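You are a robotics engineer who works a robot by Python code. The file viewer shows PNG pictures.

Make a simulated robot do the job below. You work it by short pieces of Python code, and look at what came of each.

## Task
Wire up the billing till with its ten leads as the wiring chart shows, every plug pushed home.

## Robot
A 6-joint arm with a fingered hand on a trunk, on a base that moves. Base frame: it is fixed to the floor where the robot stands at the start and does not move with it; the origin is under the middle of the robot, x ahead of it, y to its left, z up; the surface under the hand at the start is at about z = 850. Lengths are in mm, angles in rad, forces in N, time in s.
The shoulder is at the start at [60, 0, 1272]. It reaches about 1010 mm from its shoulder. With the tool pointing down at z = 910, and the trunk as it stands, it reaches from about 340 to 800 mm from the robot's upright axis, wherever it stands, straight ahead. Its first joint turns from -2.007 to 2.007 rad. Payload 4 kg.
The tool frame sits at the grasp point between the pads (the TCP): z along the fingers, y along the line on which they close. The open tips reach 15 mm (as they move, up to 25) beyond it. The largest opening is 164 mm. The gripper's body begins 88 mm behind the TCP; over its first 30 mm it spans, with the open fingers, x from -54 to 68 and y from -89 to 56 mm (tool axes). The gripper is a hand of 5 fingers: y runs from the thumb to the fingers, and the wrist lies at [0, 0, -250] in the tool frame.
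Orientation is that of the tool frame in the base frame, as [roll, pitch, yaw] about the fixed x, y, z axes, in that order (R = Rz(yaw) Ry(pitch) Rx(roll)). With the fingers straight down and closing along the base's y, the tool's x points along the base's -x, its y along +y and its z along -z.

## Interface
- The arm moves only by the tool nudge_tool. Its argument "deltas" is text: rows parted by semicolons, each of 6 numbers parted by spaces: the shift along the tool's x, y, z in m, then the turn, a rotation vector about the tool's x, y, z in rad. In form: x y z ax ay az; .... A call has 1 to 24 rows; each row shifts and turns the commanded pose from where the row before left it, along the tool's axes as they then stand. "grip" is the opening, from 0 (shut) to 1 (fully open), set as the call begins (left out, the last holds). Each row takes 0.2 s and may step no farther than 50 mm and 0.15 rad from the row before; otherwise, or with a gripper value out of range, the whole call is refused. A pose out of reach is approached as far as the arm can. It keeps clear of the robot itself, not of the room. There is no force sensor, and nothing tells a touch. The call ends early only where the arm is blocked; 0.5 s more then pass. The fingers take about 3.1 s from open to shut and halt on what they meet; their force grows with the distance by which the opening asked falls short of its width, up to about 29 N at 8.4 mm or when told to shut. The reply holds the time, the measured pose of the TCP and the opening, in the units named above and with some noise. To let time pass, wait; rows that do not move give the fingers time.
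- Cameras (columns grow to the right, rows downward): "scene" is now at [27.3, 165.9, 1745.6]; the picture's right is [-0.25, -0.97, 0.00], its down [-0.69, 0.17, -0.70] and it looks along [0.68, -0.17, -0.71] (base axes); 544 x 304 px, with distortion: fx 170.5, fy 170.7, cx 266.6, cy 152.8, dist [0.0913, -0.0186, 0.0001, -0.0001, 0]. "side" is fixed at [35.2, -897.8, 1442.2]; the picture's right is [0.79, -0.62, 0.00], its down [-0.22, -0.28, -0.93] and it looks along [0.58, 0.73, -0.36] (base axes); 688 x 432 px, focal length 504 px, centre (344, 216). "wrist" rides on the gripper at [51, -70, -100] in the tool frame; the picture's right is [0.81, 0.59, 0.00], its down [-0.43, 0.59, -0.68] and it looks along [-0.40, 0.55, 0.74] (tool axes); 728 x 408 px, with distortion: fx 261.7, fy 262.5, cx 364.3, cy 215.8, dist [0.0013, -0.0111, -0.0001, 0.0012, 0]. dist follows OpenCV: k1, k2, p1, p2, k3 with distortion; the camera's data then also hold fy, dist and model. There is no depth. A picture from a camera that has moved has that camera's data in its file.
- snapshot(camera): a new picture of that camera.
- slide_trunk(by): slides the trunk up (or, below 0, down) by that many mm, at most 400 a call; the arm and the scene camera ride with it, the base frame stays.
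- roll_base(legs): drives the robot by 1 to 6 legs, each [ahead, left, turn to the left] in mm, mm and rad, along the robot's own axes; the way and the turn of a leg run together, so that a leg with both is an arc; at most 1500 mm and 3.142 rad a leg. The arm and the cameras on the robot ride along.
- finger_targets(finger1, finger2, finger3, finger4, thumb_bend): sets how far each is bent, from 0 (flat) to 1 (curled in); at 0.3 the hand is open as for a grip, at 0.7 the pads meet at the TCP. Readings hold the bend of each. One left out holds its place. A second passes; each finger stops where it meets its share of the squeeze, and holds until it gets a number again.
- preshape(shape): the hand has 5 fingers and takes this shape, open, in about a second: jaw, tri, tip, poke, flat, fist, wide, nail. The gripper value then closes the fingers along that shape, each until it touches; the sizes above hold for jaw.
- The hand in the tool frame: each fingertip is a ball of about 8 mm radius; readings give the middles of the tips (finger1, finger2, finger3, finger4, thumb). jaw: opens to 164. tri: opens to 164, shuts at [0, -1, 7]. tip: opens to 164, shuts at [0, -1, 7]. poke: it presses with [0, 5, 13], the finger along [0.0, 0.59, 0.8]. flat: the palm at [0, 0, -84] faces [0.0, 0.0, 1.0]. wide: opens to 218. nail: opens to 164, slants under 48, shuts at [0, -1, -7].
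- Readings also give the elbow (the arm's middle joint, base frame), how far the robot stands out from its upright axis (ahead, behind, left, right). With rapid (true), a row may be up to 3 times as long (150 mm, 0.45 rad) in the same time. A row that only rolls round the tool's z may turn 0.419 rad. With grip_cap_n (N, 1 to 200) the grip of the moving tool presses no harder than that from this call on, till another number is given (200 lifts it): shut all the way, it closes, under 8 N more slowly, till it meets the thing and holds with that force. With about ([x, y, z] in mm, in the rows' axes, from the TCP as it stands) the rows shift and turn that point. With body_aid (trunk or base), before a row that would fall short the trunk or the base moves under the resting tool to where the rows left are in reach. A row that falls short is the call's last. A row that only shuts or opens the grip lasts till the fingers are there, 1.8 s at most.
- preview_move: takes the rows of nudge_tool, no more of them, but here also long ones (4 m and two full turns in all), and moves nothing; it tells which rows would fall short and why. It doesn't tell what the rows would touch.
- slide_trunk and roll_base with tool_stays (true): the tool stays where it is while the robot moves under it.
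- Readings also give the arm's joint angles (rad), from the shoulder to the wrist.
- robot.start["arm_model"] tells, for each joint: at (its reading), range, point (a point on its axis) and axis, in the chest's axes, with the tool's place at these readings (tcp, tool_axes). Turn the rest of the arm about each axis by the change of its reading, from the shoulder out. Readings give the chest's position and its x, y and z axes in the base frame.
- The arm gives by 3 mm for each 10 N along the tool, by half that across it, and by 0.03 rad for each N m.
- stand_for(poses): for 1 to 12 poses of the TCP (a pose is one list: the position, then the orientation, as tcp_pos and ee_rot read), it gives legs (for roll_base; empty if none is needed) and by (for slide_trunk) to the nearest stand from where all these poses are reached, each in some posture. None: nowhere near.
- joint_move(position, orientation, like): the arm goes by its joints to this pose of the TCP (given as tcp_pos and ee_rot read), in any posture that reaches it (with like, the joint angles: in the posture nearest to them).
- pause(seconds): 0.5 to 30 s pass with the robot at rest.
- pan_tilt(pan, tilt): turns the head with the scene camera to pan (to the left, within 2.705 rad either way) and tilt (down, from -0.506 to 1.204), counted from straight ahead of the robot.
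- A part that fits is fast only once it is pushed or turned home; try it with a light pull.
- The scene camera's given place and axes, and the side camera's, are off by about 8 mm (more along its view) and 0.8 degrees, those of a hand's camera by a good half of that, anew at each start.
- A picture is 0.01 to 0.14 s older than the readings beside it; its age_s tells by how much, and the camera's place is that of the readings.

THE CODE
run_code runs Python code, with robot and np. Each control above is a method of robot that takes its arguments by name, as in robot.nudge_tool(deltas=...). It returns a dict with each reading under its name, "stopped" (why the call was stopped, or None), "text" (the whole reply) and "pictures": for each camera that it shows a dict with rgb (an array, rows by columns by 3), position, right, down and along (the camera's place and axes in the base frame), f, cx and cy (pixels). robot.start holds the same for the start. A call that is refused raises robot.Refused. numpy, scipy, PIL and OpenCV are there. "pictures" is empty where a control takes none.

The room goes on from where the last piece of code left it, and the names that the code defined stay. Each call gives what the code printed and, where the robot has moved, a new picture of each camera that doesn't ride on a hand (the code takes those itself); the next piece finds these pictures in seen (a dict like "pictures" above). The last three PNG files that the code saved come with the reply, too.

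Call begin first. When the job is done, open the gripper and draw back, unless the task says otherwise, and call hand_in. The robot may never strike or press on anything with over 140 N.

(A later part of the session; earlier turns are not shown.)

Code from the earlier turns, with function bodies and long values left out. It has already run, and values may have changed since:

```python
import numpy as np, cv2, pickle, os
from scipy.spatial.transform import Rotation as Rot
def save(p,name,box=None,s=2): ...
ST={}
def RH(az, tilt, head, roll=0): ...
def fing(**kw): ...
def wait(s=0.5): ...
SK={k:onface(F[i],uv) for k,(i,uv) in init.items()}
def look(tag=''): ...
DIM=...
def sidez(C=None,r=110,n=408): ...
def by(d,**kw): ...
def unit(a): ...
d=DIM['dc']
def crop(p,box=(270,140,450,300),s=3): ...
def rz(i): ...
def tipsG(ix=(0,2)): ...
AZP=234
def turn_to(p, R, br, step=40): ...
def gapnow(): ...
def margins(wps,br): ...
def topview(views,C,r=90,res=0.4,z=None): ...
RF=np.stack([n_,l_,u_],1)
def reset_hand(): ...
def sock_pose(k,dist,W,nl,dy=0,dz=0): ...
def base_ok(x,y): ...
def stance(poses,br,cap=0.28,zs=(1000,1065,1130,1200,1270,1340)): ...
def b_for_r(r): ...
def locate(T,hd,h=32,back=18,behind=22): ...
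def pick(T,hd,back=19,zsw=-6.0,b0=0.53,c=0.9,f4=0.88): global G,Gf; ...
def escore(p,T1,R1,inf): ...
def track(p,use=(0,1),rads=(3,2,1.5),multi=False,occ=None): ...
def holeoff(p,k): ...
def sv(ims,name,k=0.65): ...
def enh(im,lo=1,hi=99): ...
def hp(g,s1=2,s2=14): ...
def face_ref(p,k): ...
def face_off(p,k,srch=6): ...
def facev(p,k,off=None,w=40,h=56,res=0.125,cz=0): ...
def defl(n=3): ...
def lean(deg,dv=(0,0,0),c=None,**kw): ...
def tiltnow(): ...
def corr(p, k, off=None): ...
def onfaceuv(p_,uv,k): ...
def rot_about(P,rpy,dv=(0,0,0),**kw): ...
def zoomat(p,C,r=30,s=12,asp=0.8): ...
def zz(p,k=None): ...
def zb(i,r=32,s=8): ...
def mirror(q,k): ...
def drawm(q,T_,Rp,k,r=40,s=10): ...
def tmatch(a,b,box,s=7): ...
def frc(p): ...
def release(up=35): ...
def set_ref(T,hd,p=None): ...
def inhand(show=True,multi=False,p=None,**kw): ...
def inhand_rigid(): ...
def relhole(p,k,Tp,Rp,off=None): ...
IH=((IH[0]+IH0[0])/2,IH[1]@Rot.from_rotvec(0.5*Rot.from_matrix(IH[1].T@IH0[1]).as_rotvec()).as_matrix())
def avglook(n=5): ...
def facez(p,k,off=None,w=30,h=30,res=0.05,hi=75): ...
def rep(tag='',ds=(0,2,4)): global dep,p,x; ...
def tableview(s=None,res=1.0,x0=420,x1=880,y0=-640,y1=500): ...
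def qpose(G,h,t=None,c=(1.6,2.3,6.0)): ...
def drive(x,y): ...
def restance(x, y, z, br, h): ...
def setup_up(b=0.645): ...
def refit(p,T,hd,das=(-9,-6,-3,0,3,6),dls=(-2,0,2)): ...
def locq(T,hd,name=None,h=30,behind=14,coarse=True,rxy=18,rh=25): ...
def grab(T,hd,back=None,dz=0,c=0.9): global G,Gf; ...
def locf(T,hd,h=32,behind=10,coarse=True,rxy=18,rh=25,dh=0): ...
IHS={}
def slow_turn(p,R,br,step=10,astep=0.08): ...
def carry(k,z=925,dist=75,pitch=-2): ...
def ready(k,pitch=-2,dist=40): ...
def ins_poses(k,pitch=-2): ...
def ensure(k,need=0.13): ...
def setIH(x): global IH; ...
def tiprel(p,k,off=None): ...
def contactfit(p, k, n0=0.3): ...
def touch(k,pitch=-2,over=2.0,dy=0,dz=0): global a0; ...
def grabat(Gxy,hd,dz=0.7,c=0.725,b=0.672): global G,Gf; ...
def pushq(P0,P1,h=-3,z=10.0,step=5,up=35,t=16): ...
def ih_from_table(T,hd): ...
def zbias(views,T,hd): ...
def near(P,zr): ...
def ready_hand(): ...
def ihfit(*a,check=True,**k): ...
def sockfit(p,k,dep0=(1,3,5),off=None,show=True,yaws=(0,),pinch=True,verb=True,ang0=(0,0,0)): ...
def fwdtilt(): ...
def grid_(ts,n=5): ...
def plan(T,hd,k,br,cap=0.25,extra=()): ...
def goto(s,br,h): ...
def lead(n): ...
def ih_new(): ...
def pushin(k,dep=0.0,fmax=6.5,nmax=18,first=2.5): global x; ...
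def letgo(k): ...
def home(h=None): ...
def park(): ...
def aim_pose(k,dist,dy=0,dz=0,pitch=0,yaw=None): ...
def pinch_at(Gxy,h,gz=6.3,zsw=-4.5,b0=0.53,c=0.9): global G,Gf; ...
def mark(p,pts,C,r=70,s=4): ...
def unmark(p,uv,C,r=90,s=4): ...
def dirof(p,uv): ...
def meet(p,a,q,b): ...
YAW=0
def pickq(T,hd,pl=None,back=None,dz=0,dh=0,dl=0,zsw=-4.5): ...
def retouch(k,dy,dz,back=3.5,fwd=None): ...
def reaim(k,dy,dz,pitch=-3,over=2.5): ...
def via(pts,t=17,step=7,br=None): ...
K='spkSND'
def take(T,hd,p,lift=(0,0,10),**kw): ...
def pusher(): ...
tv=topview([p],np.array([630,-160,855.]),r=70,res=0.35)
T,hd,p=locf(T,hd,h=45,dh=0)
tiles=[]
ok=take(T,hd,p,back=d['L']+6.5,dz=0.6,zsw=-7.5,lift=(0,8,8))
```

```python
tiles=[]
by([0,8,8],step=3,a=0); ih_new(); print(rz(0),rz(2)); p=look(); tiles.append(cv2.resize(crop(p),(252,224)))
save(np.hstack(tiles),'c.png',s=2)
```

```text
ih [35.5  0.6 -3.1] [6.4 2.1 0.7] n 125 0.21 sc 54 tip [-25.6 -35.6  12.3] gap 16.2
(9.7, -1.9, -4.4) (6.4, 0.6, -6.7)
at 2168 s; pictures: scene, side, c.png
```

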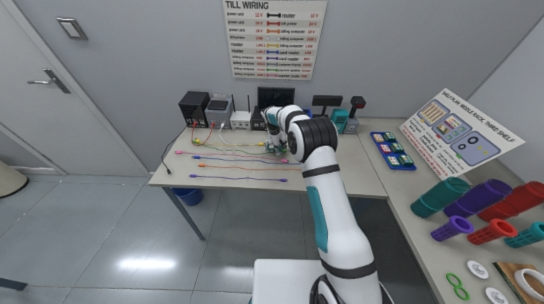

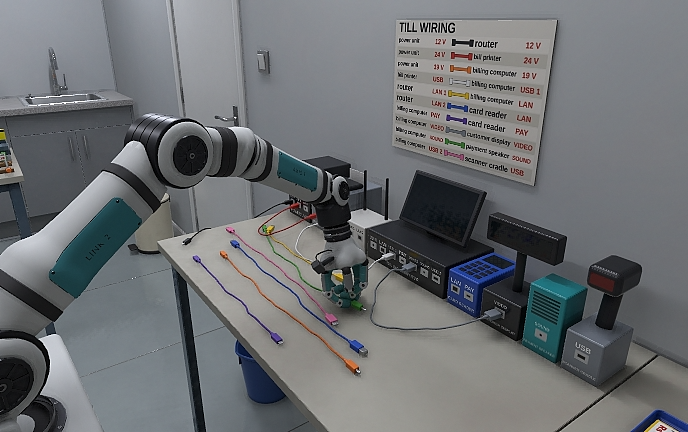

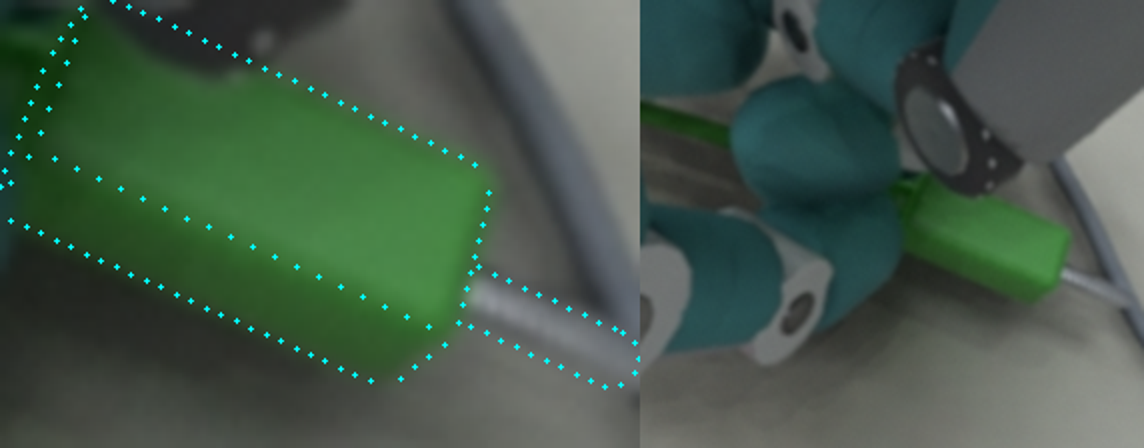

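```python
tiles=[]
via([(645,-140,900,-85),(648,-180,935,-85),(655,-270,940,-80)],step=7,br=1); ihfit(); t1=sidez(np.array([690,250,870.]),170,500)
via([(685,-400,940,-50),(725,-485,935,-15)],step=8,br=1); ihfit(); print(margins(ins_poses(K),1))
save(np.hstack([t1,sidez(np.array([690,100,870.]),250,500)]),'b.png',s=1); save(grid_(tiles),'c.png',s=2)
```

```text
via ok, gap 16.2
ih [35.9  0.8 -3.9] [7.7 2.2 1.9] n 126 0.18 sc 81 tip [-26.8 -34.9  13.3] gap 16.2
via ok, gap 17.6
ih [35.4 -0.  -3.3] [13.8  0.5 -1. ] n 132 0.24 sc 64 tip [-24.5 -36.9  11.3] gap 17.6
[0.33, 0.33, 0.03, 0.17]
at 2181 s; pictures: scene, side, b.png, c.png
```

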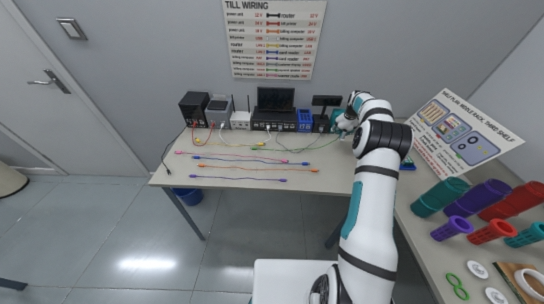

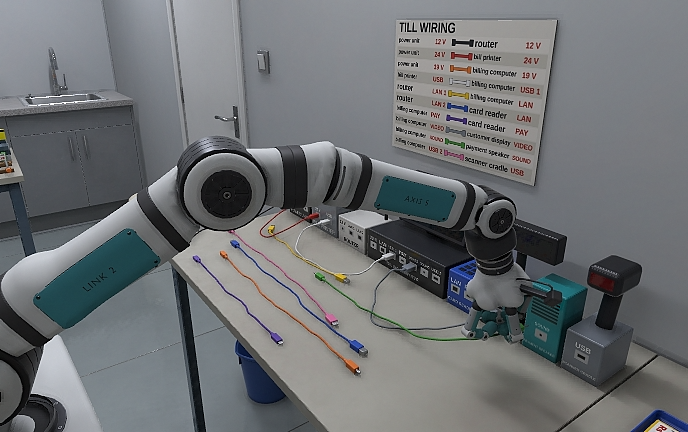

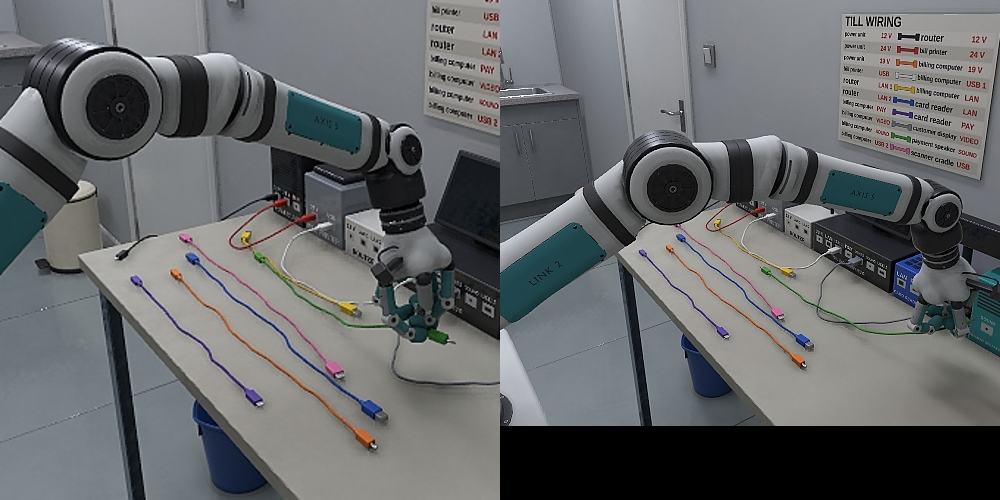

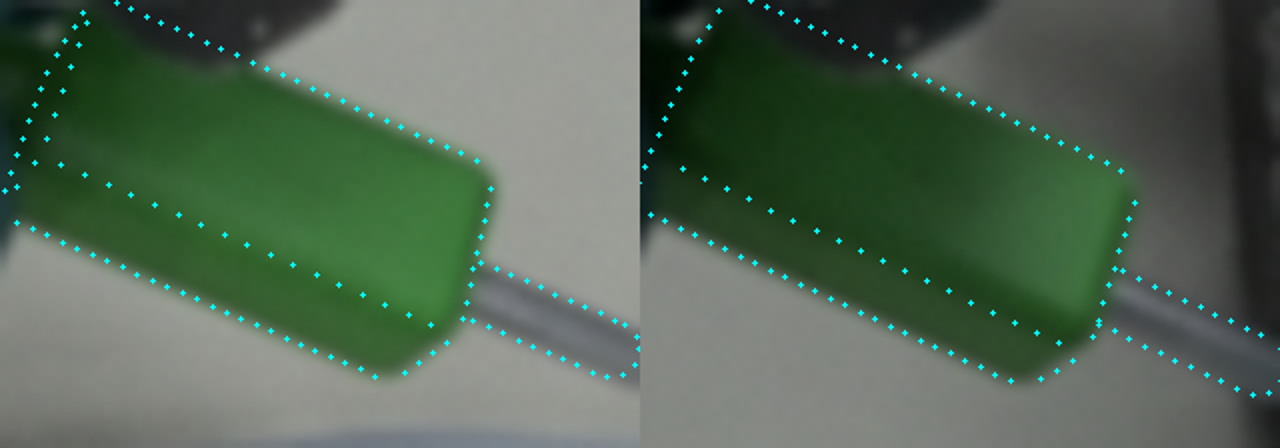

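```python
ROLL=0
def aim_pose(k,dist,dy=0,dz=0,pitch=0,yaw=None):
    R=RF@Rot.from_euler('xyz',[ROLL,pitch,YAW if yaw is None else yaw],degrees=True).as_matrix()@IH[1].T
    return SK[k]+RF@[-dist,dy,dz]-R@IH[0],R
for ROLL in (-5,0,5,10,14,20): print(ROLL,margins(ins_poses(K),1))
```

```text
-5 [0.44, 0.35, 0.06, 0.19]
0 [0.33, 0.33, 0.03, 0.17]
5 [0.22, 0.23, -0.01, 0.14]
10 [0.13, 0.15, -0.07, 0.11]
14 [0.06, 0.09, -0.18, 0.08]
20 [-0.02, 0.02, -9.0, 0.03]
at 2181 s; pictures: none, as the robot has not moved
```

```python
tiles=[]; ROLL=0
ensure(K); carry(K,z=925,dist=60); p=ready(K); p=touch(K,over=1.5); x=sockfit(p,K,dep0=(0.5,2,3.5)); print()
save(grid_([cv2.resize(enh(t),(320,224)) for t in tiles]),'c.png',s=1)
```

```text
margins [0.33, 0.33, 0.03, 0.17] -> (0.26, -20, -248.6, 1066.3)
base [-21.3, -253.1, -0.001] tcp [727.8, -485.1, 930.5] q [0.337, 0.75, 0.0, 1.234, 0.028, 0.862, -2.597] []
[0.33, 0.34, 0.24, 0.33]
carried, gap 17.6 q [0.304, 0.682, 0.0, 1.403, -0.216, 0.693, -2.674]
ih [36.2  1.2 -3.5] [ 1.5  3.8 -0.3] n 126 0.22 sc 87 tip [-25.2 -35.9  14.4] gap 17.6
margins [0.05, 0.12, 0.09] fwd tilt 21.8
ih [36.3  1.  -3.2] [0.4 4.8 0. ] n 120 0.2 sc 85 tip [-25.1 -35.7  15. ] gap 17.6
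hole [-0.    2.85 -2.9 ] 0.99
ih [36.3  1.  -3.2] [0.3 5.  0.2] n 114 0.22 sc 76 tip [-25.2 -35.6  15.1] gap 17.6
ih [36.3  1.  -3.2] [0.5 4.9 0. ] n 106 0.22 sc 71 tip [-25.  -35.7  15. ] gap 17.6
 at13 [-11.4   0.9  -2.8] (array([ 0.  ,  2.25, -2.75]), 0.88)
ih [36.1  0.9 -3.1] [0.3 6.  0.9] n 87 0.13 sc 60 tip [-25.2 -34.9  15.7] gap 17.6
 at5 [-4.1  1.3 -1.3] (array([ 0.  ,  3.25, -3.75]), 0.88)
ih [36.2  0.9 -3.1] [0.2 6.2 1. ] n 87 0.14 sc 61 tip [-25.2 -34.8  15.9] gap 17.6
 at5 [-4.4  1.4 -0.5] (array([ 0.  ,  1.5 , -1.75]), 0.87)
ih [35.7  0.9 -3.2] [0.1 5.7 0.7] n 89 0.13 sc 59 tip [-24.9 -34.8  15.4] gap 17.6
 at5 [-4.8 -0.5  0.2] (array([ 0.  ,  3.  , -3.25]), 0.88)
  face off [ 3.   -3.25] 0.88
ih [35.4  0.8 -3. ] [-0.2  4.2  0.6] n 80 0.11 sc 55 tip [-24.9 -35.2  14. ] gap 17.3
 touch [-0.3 -1.1  0.8] on face [ 0.3 -0.3 -0.3] defl [-0.5  0.3 -0.2] fingers [-0.6 -0.1 -0.7 -0.7]
  face off [ 3.  -2.5] 0.87
  dep -0.4 yz [-0.3 -0.2] rpy [-0.4 -1.4  1.6] sc 52 pinch [-36.1  -1.3   3. ]
at 2193 s; pictures: scene, side, b.png, c.png
```

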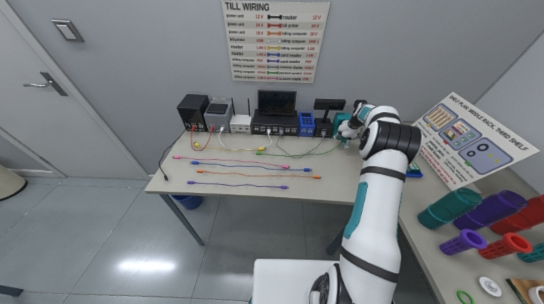

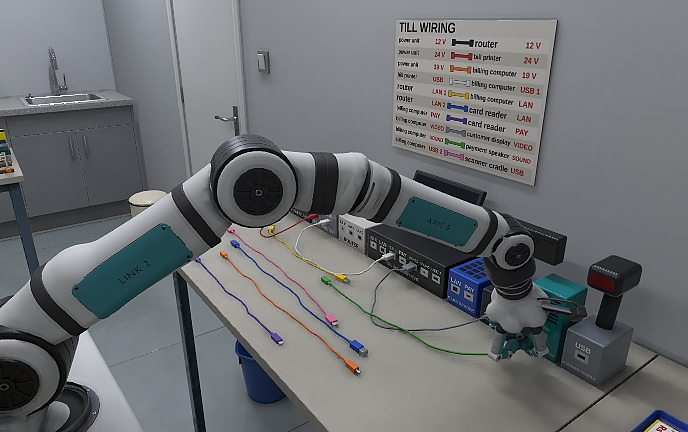

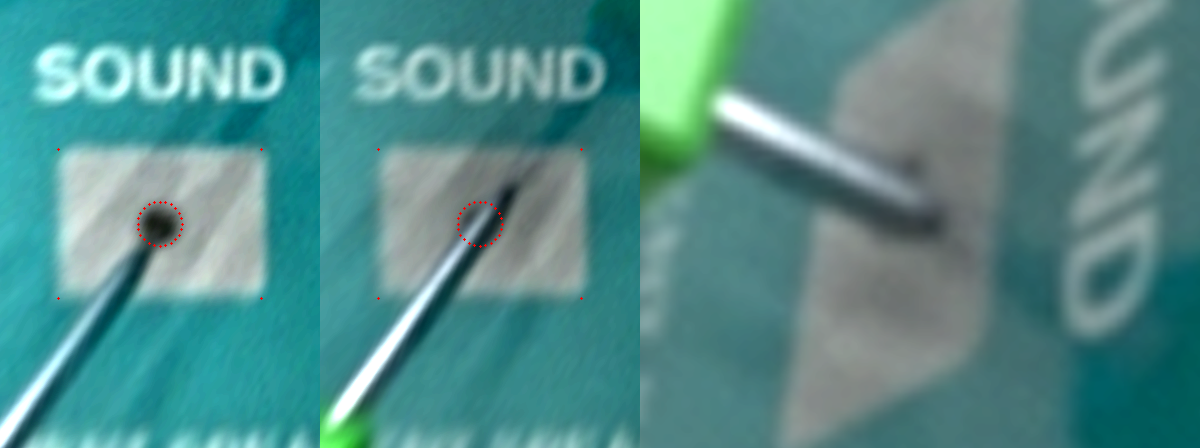

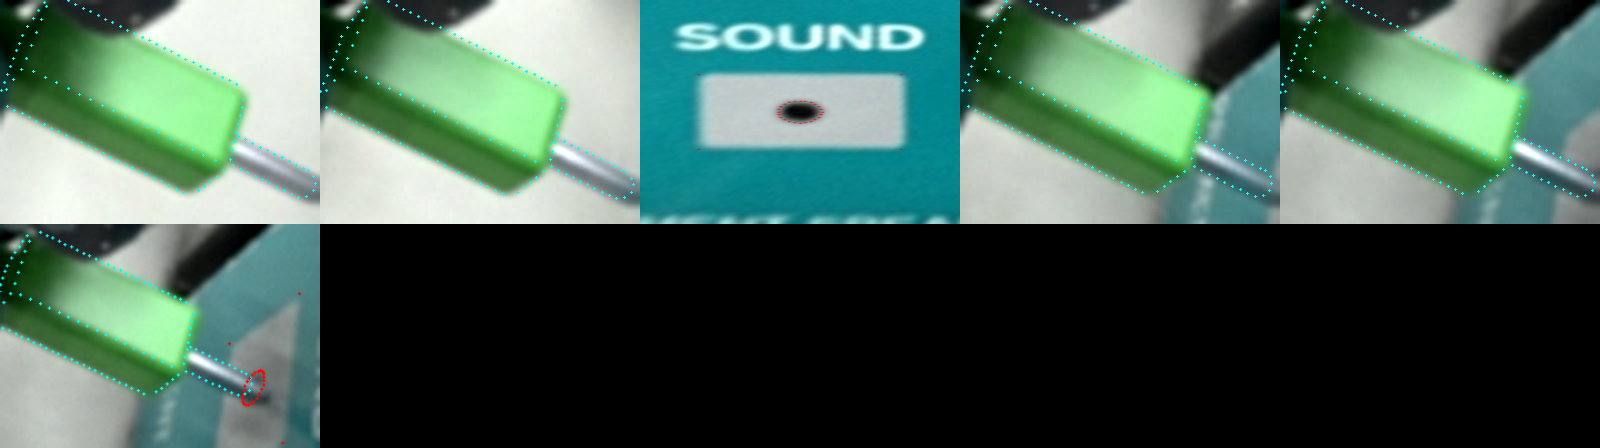

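```python
tiles=[]; DIM['jack']['nl']=14.5; d['nl']=14.5
p=retouch(K,3.8,-4.5,back=4,fwd=4.5); x=sockfit(p,K,dep0=(0.5,2,3.5)); print(); save(tiles[-1],'c.png',s=2)
```

```text
ih [35.7  0.9 -3.2] [0.4 5.4 0.1] n 91 0.14 sc 60 tip [-25.4 -36.3  15.7] gap 17.8
 off [-1.2  3.6 -3.5]
  face off [ 1.  -1.5] 0.89
ih [35.2  1.  -2.9] [ 0.5  3.2 -1.8] n 93 0.17 sc 57 tip [-24.4 -37.5  13.6] gap 17.8
 touch [ 3.1  2.2 -2.7] on face [ 0.3 -1.2  1.9] defl [ 1.6  0.7 -0.4] fingers [-0.3 -0.4 -0.1  0.1]
  face off [ 1.25 -1.75] 0.88
  dep 1.8 yz [0.2 0. ] rpy [ 0.5 -7.5 -5.2] sc 55 pinch [-34.6  -1.2   3.5]
at 2195 s; pictures: scene, side, b.png, c.png
```

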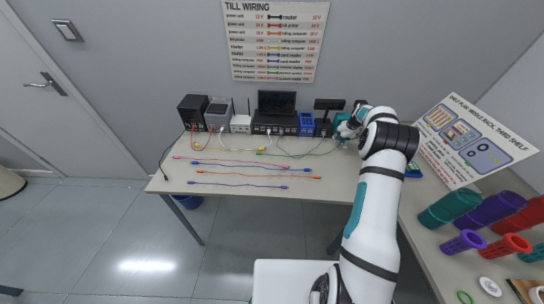

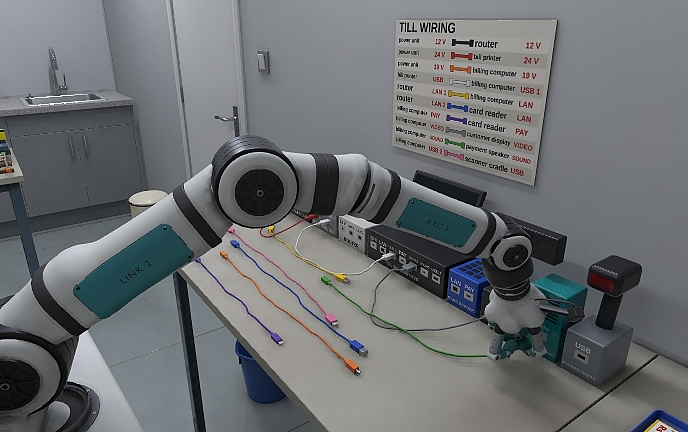

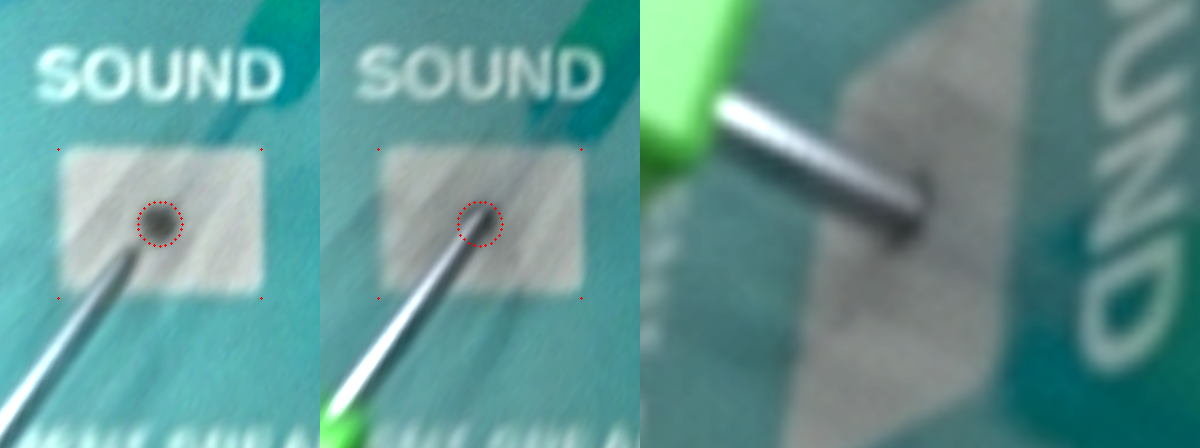

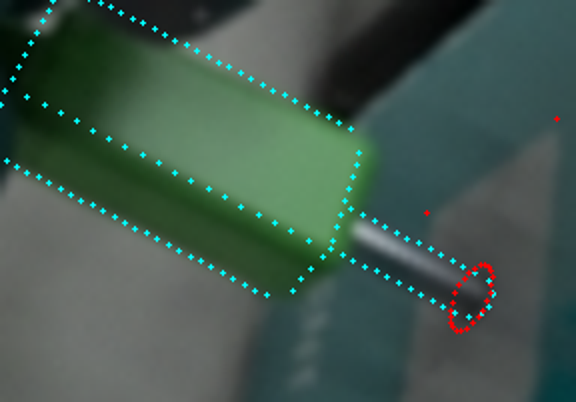

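```python
tiles=[]
ok=pushin(K,dep=1.8,first=1.5,nmax=6); print(ok,fwdtilt(),defl()); save(grid_([cv2.resize(enh(t),None,fx=1.5,fy=1.5) for t in tiles[-6:]],3),'c.png',s=1)
```

```text
d2.4 f-0.2 r0 p-8 y-4 s52 g16 | d3.8 f0.6 r0 p-4 y-1 s45 g17 | d7.0 f-1.3 r1 p-5 y-1 s40 g17 | d8.4 f1.4 r3 p-1 y-1 s40 g17 | d8.9 f1.2 r3 p-2 y-1 s39 g18 | d9.1 f2.1 r5 p-1 y0 s34 g17
False 22.728395260132817 (array([-2.1,  0.1, -0.1]), array([0.11, 0.37, 0.05]))
at 2200 s; pictures: scene, side, c.png
```

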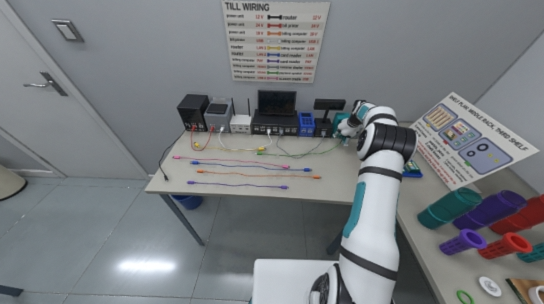

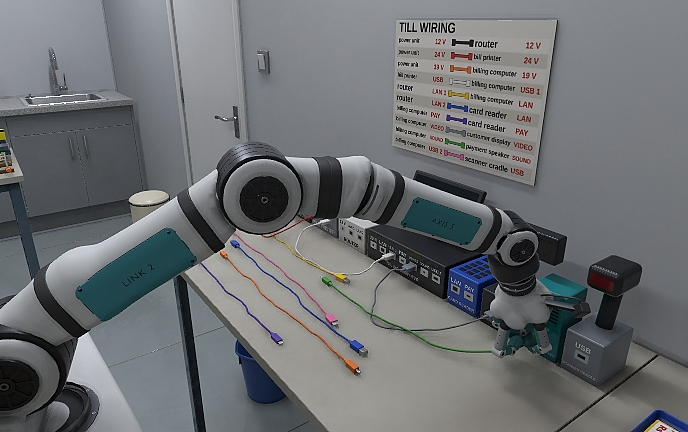

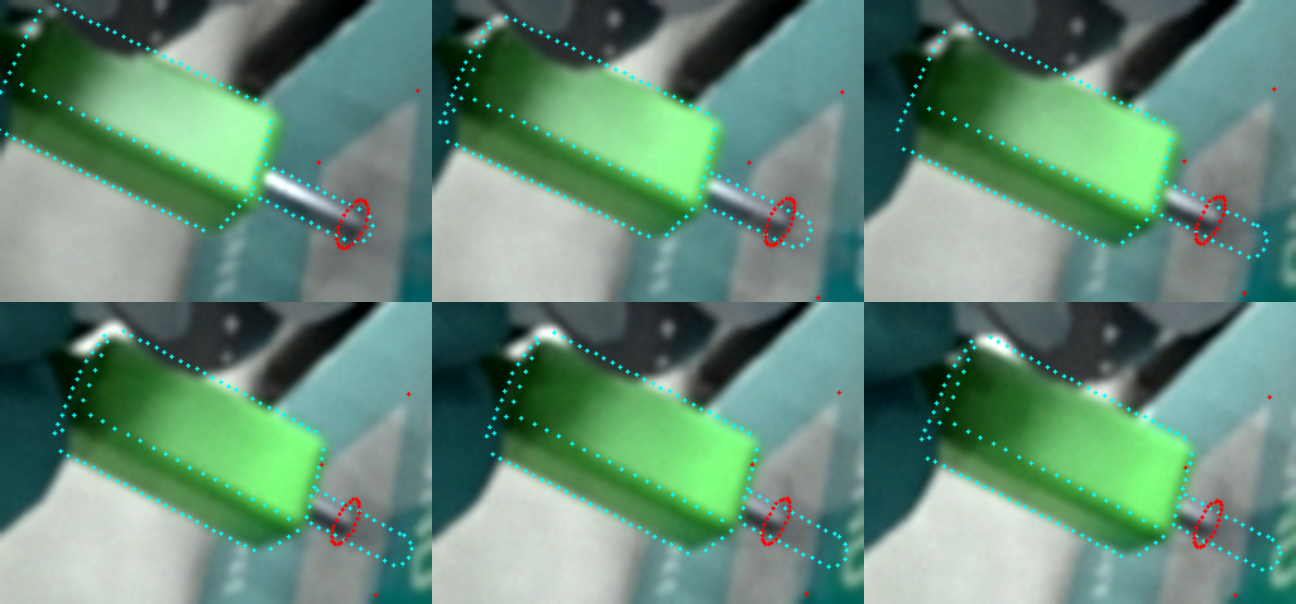

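```python
tiles=[]
ok=pushin(K,dep=9.1,first=2.0); print(ok,fwdtilt(),defl()); save(grid_([cv2.resize(enh(t),None,fx=1.2,fy=1.2) for t in tiles[-8:]],4),'c.png',s=1)
if ok: p=letgo(K)
```

```text
d9.7 f2.5 r5 p-2 y0 s34 g18 | d10.3 f2.7 r5 p-1 y1 s32 g17 | d10.3 f4.4 r4 p-1 y1 s30 g17 | d13.9 f3.6 r7 p-1 y0 s25 g17 | d14.5 f4.6 r6 p-1 y0 s24 g18 | d14.4 f5.2 r6 p0 y0 s24 g18 | d14.5 f4.7 r6 p0 y0 s21 g17 | d14.3 f6.7 r6 p0 y0 s19 g17
True 22.728395260132817 (array([-6.7,  1.7,  0.7]), array([ 0.18,  0.56, -0.07]))
  dep 14.6 yz [0.1 0. ] rpy [ 9.9 -0.8 -1.3] sc 23 pinch 
gap to face ('green', -0.1)
at 2212 s; pictures: scene, side, c.png, z.png
```

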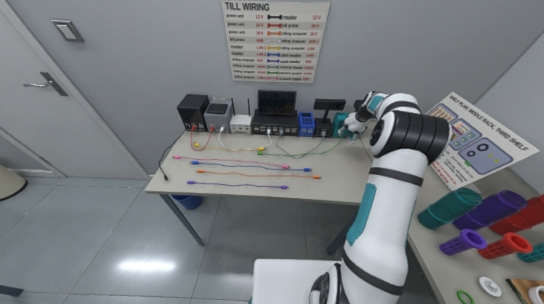

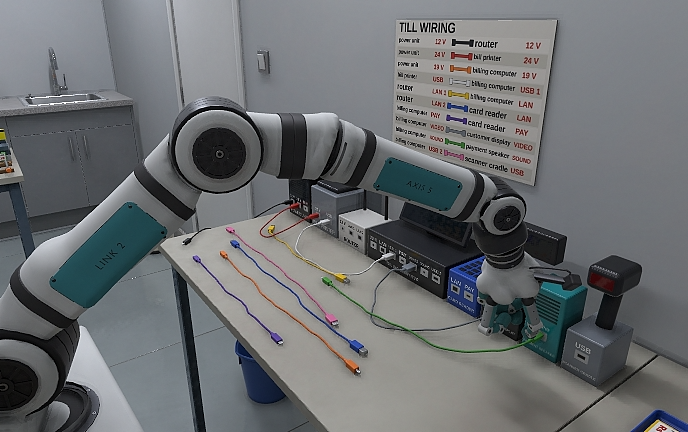

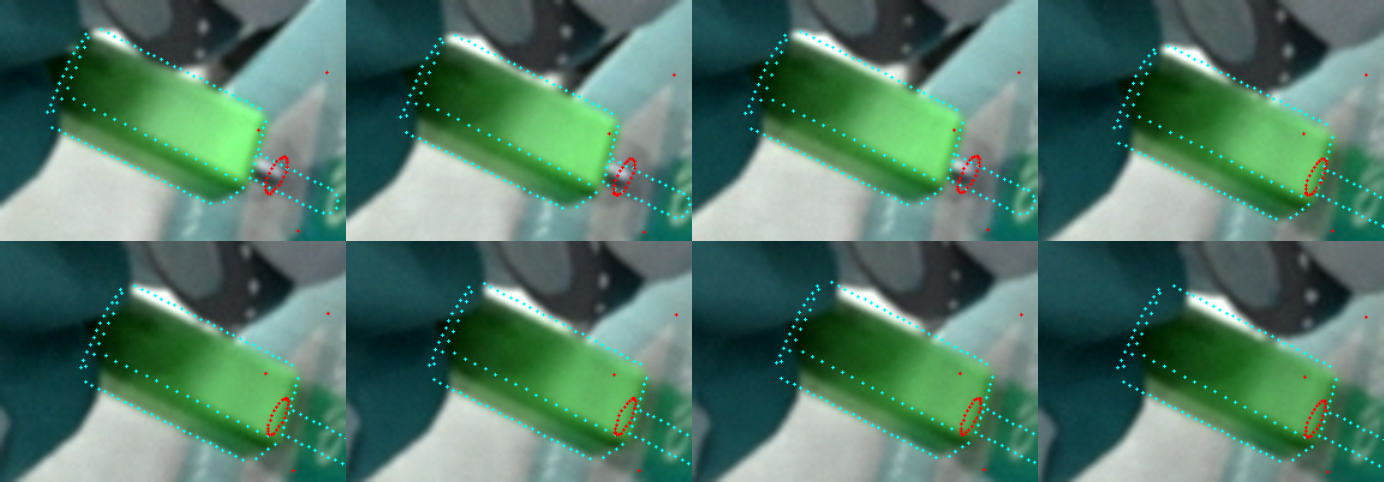

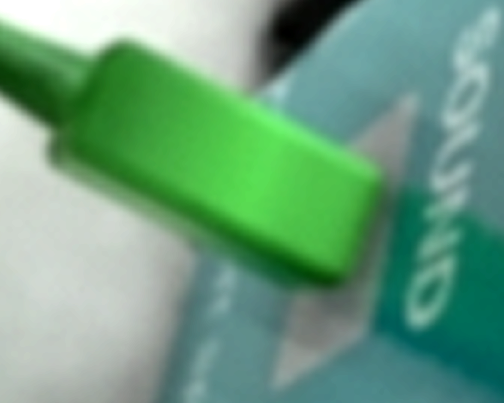

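```python
tiles=[]; park(); K='cmpSND'; T=np.array([645,-12,856.]); hd=92
s2=plan(T,hd,K,2); goto(s2,2,70)
T,hd,p=locf(T,hd,h=45,dh=0,rxy=28); print(ST['joint angles'])
save(np.hstack([cv2.resize(tiles[0],(572,400)),topview([p],T-30*unit(hd),r=70,res=0.35)]),'c.png',s=1)
```

```text
f4 (-14.9, -0.4, -19.5) [0.76, 0.76, 0.75, 0.86, 1.0]
stance (0.25, 160, 250, 1340)
chest [ -21.2 -250.2 1336.8] []
base [162.2, 255.0, 0.004]
[702.1, 253.1, 1060.5] [0.127, 0.529, 0.0, 2.04, 0.452, 0.562, 2.039]
sil 0.78 [667.6 -13.  856.4] 87
fit [669.4 -13.3 856.4] 85.1 133 0.31
[0.721, 1.068, 0.0, 1.553, 0.304, 0.738, 1.197]
at 2249 s; pictures: scene, side, c.png
```

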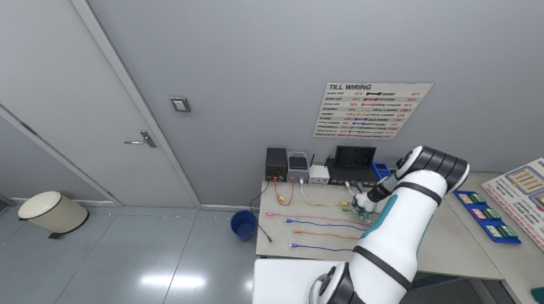

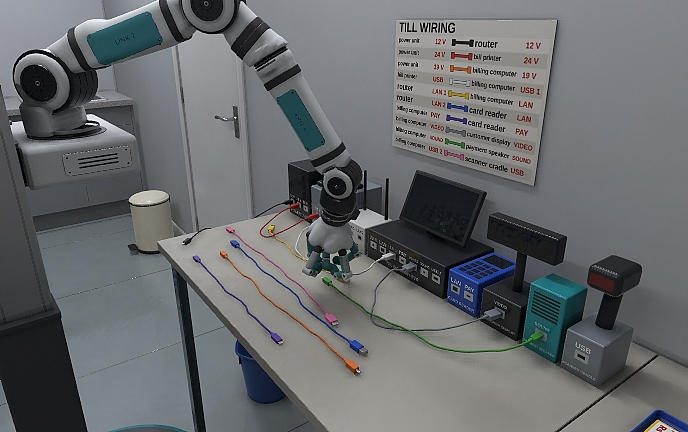

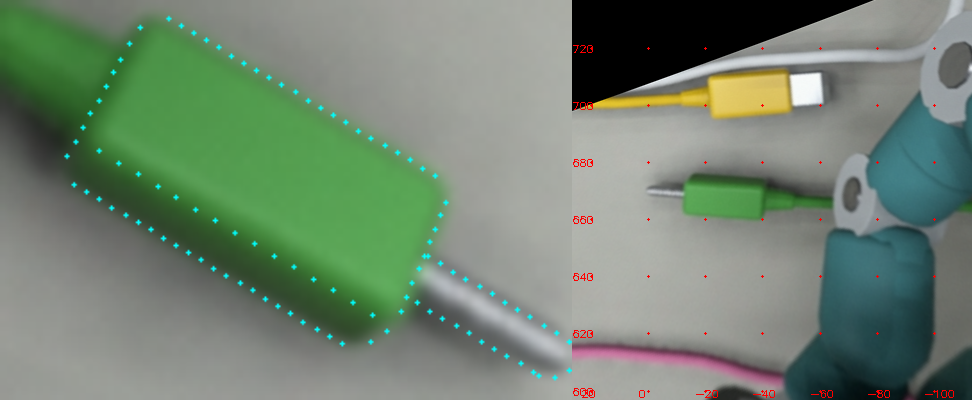

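```python
by([0,0,25],step=10,a=0.5); turn_to(np.array([680,-30,935.]),RH(AZP,10,8),2); pusher()
pushq((685.5,-34),[(660,-34)],h=8,z=9.5,t=10)
pushq((628,-55),[(595,-55)],h=15,z=9.0,t=10); ready_hand()
tiles=[]; T,hd,p=locf(T+[-18,0,0],hd,h=45,dh=0,rxy=20)
save(np.hstack([cv2.resize(tiles[0],(572,400)),topview([p],T-30*unit(hd),r=70,res=0.35)]),'c.png',s=1)
```

```text
pusher (7.9, -1.0, 5.4) (8.0, -0.2, 5.5) (-14.6, 0.6, -21.3)
f4 (-14.4, -0.0, -18.5) [0.75, 0.76, 0.75, 0.86, 1.0]
sil 0.77 [640.7 -17.1 856.4] 104.11507999057795
fit [642.6 -15.7 856.4] 98.2 114 0.26
at 2285 s; pictures: scene, side, c.png
```

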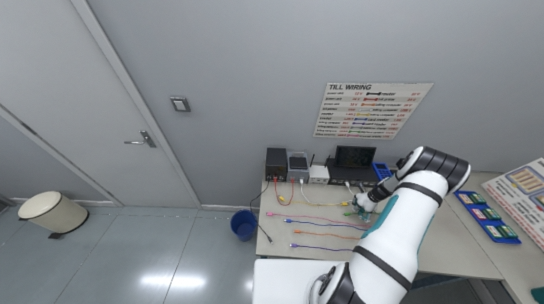

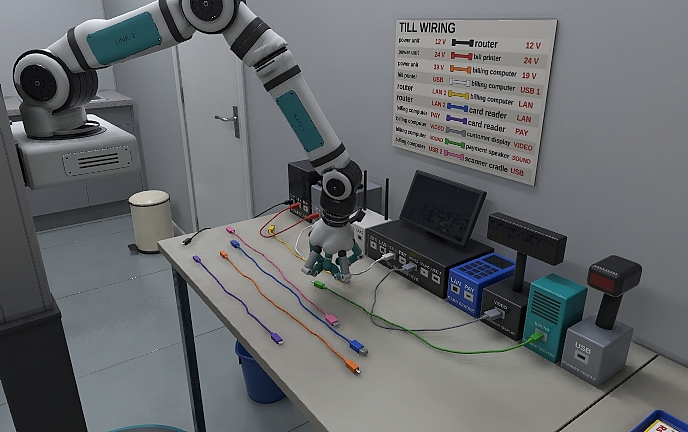

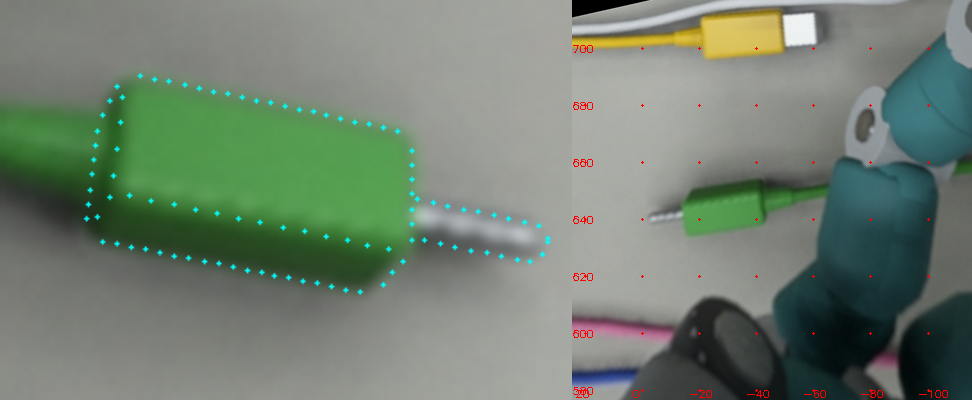

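```python
tiles=[]
ok=take(T,hd,p,back=d['L']+6.5,dz=0.3,zsw=-7,dh=-3); print(ok)
if ok:
    via([(648,-52,895,92),(665,-85,925,55),(700,-140,935,20),(725,-185,930,5)],step=7,br=2); ihfit(); print(margins(ins_poses(K),2))
save(grid_(tiles),'c.png',s=2)
```

```text
ez -0.2 start [[-6.3, -24.8, 3.0], [-6.0, 26.6, 0.7]] shut [[-0.4, -6.4, 3.0], [-1.0, 15.1, 0.3]] r,z (7.9, -5.8) (14.8, -3.4) gap 21.7 ez 2.1
BAD GRASP
False
at 2291 s; pictures: scene, side, c.png
```

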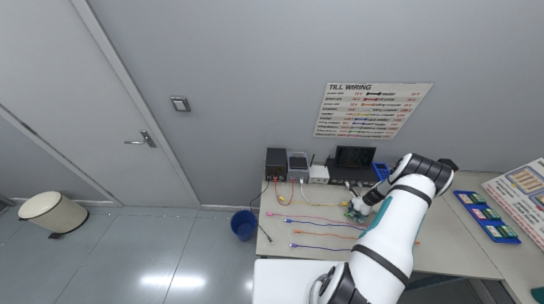

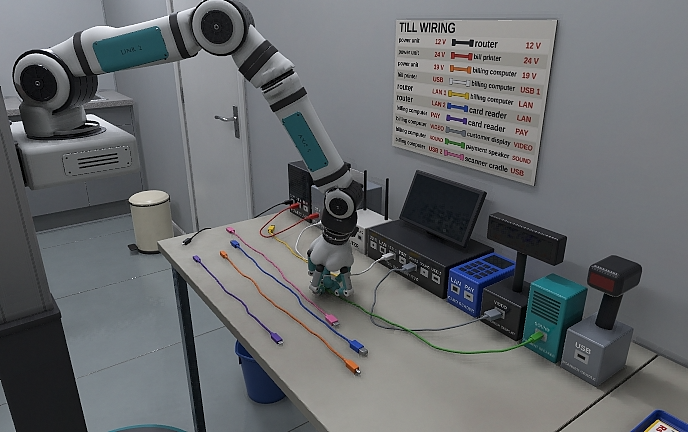

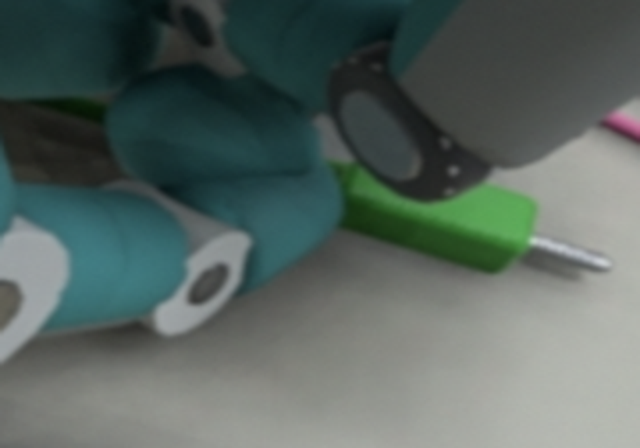

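```python
for i in range(3):
    by([0,0,1.3],a=0,step=1.5); wait(0.5); print(tipsG(),rz(0),rz(2),round(gapnow(),1),defl(1)[0])
    if gapnow()<19.8: break
tiles=[]
if gapnow()<19.8: by([0,0,9],step=3,a=0); ih_new()
p=look(); tiles.append(cv2.resize(crop(p),(252,224))); save(np.hstack(tiles),'c.png',s=2)
```

```text
[[0.7, -3.9, 5.5], [0.9, 12.9, 0.8]] (5.9, -0.1, -7.2) (11.5, 0.7, -2.7) 17.4 [-1.7 -0.3  1.7]
ih [36.9 -0.3 -3.8] [-3.5 11.2 -7.7] n 99 0.3 sc 57 tip [-20.6 -36.3  22.4] gap 17.5
at 2294 s; pictures: scene, side, c.png
```

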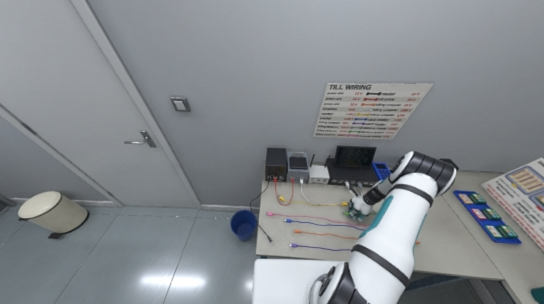

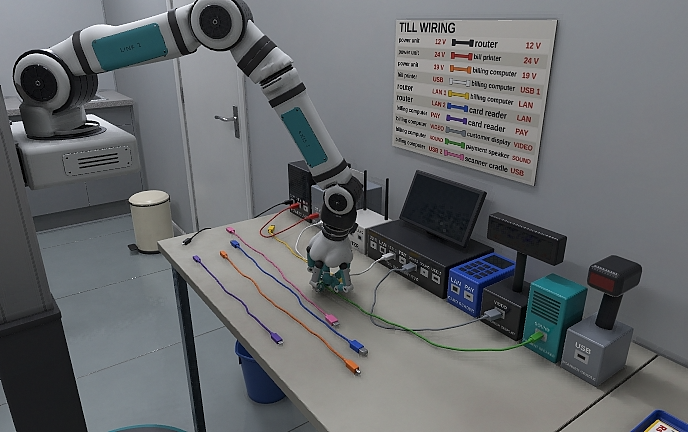

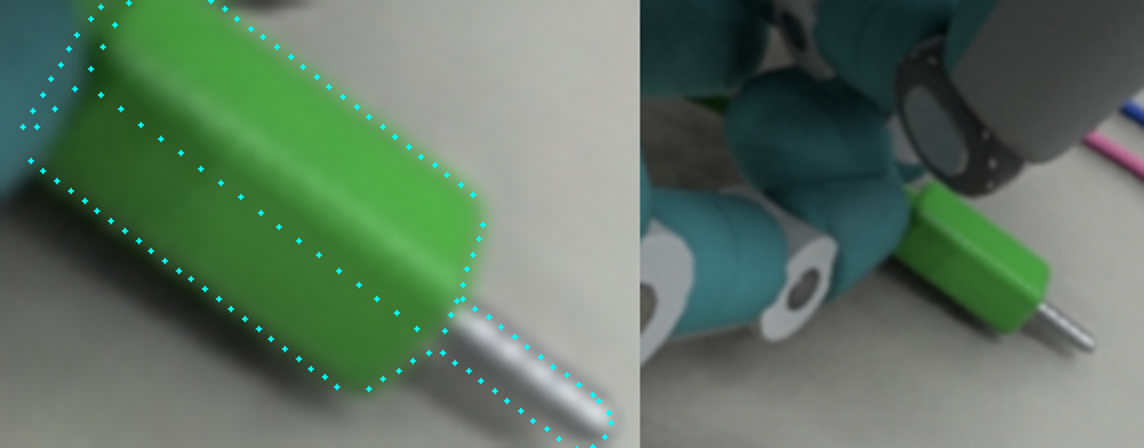

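```python
def drop(dn=7):
    by([0,0,-dn],step=3,a=0); fing(finger1=0.6,finger3=0.6); by([0,0,40],step=8,a=0.5); ready_hand()
drop(6)
tiles=[]; T,hd,p=locf(T,hd,h=45,dh=0,rxy=20)
save(np.hstack([cv2.resize(tiles[0],(572,400)),topview([p],T-30*unit(hd),r=70,res=0.35)]),'c.png',s=1)
```

```text
f4 (-14.5, 1.0, -19.7) [0.75, 0.76, 0.75, 0.86, 1.0]
sil 0.76 [647.1 -13.1 856.4] 89.23349786093769
fit [646.2 -12.  856.4] 89.4 120 0.26
at 2308 s; pictures: scene, side, c.png
```

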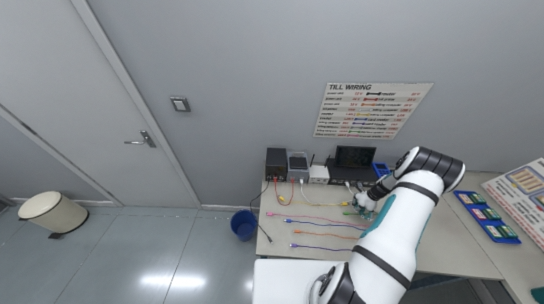

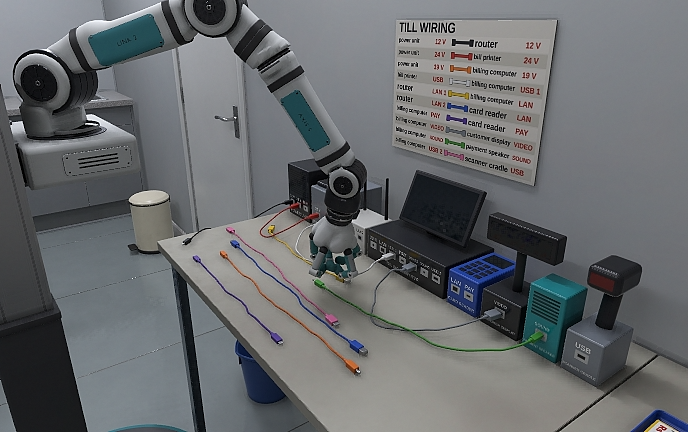

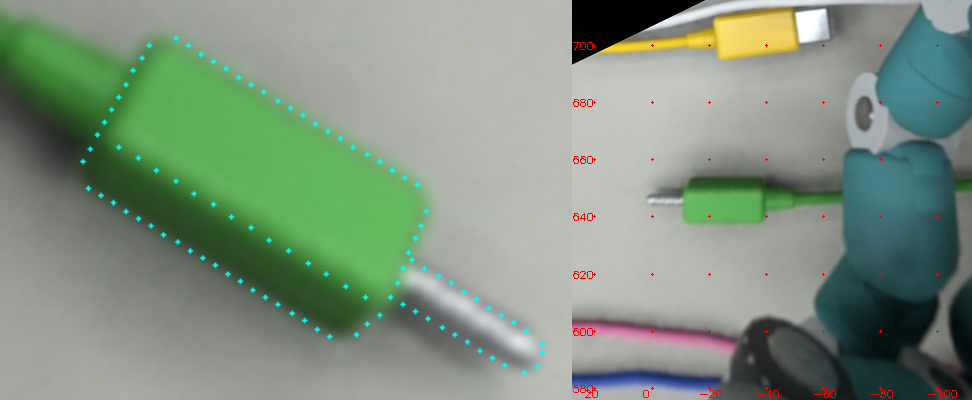

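```python
tiles=[]
ok=take(T,hd,p,back=d['L']+6.5,dz=1.1,zsw=-7.5); print(ok)
if ok:
    via([(648,-52,895,88),(665,-85,925,55),(700,-140,935,20),(725,-185,930,5)],step=7,br=2); ihfit(); print(margins(ins_poses(K),2))
save(grid_(tiles),'c.png',s=2)
```

```text
ez -0.0 start [[-6.6, -25.2, 1.8], [-5.9, 25.5, 0.5]] shut [[-0.8, -10.0, 0.6], [-1.4, 5.5, 2.3]] r,z (10.3, -5.5) (6.2, -7.3) gap 15.6 ez -0.1
ih [36.6  0.9 -3.1] [2.5 4.4 3.6] n 119 0.22 sc 69 tip [-27.5 -34.6  14.9] gap 16.1
True
via ok, gap 16.8
ih [36.   1.2 -3.1] [1.9 0.8 1.9] n 128 0.25 sc 84 tip [-26.9 -35.8  11.8] gap 16.8
[0.18, 0.21, 0.12, 0.24]
at 2323 s; pictures: scene, side, c.png
```

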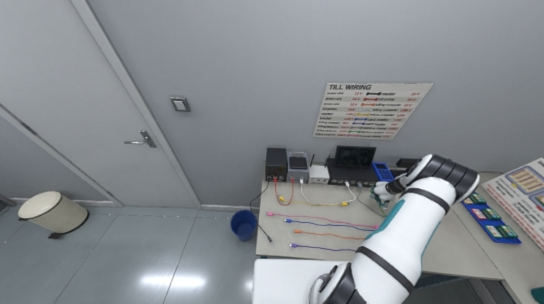

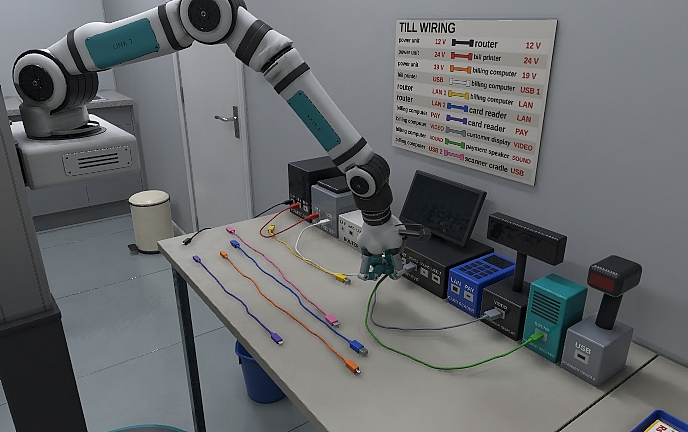

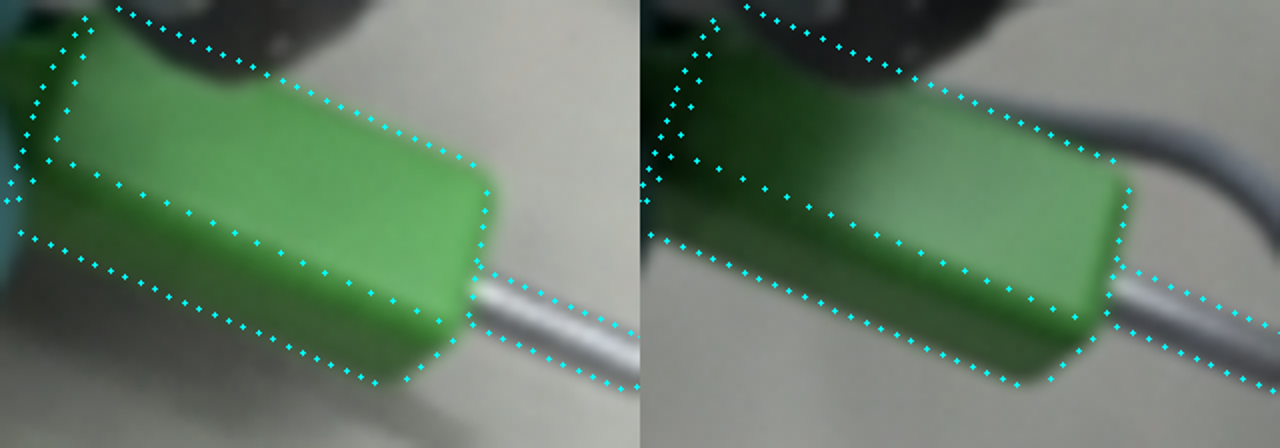

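```python
tiles=[]
ensure(K,need=0.1); carry(K,z=925,dist=55); p=ready(K); p=touch(K,over=2.0,dy=1.5,dz=-1.8); x=sockfit(p,K,dep0=(0.5,2,3.5)); print()
save(grid_([cv2.resize(enh(t),(320,224)) for t in tiles]),'c.png',s=1)
```

```text
carried, gap 16.8 q [0.787, 1.108, 0.0, 1.408, 0.517, 0.396, 2.606]
ih [36.3  1.4 -3.4] [1.7 1.6 2.5] n 125 0.26 sc 80 tip [-27.4 -35.4  12.8] gap 16.8
margins [0.2, 0.15, 0.24] fwd tilt 19.6
ih [36.7  1.2 -2.9] [1.7 4.  3.8] n 124 0.26 sc 76 tip [-27.9 -34.5  14.4] gap 16.8
hole [ 0.    1.37 -0.27] 0.99
ih [36.2  1.3 -3.1] [1.9 1.7 2.2] n 131 0.21 sc 76 tip [-27.1 -35.6  12.5] gap 16.8
ih [36.2  1.2 -2.9] [1.9 2.2 2.4] n 129 0.22 sc 71 tip [-27.2 -35.5  12.8] gap 16.8
 at13 [-11.5   0.5  -0.4] (array([ 0.  ,  1.25, -1.  ]), 0.83)
ih [35.8  1.4 -3. ] [ 1.9 -0.4  0.1] n 120 0.21 sc 70 tip [-25.9 -36.9  10.6] gap 16.8
 at5 [-6.4 -1.   0.4] (array([ 0.  ,  2.25, -2.  ]), 0.79)
ih [36.2  1.3 -2.8] [1.6 2.2 2.2] n 117 0.2 sc 69 tip [-27.  -35.6  12.7] gap 16.8
 at5 [-6.8  0.5 -1.3] (array([ 0.  ,  1.25, -0.5 ]), 0.81)
ih [36.1  1.3 -2.8] [1.8 1.5 1.6] n 115 0.2 sc 66 tip [-26.7 -36.   12.1] gap 16.8
 at5 [-6.8  0.3 -1. ] (array([ 0.  ,  1.25, -0.5 ]), 0.82)
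  face off [ 1.25 -0.5 ] 0.82
ih [35.7  1.2 -3. ] [1.5 1.1 1.6] n 122 0.21 sc 60 tip [-26.5 -35.8  11.8] gap 16.0
 touch [ 1.1  3.5 -2.8] on face [ 0.3  2.5 -1.5] defl [-1.8  0.5 -0. ] fingers [-0.5  0.2 -0.4  0.2]
  face off [ 2. -1.] 0.79
  dep 0.2 yz [0.7 0.4] rpy [-0.5 -7.6 -5.4] sc 42 pinch [-35.4  -1.6   2.5]
at 2332 s; pictures: scene, side, b.png, c.png
```

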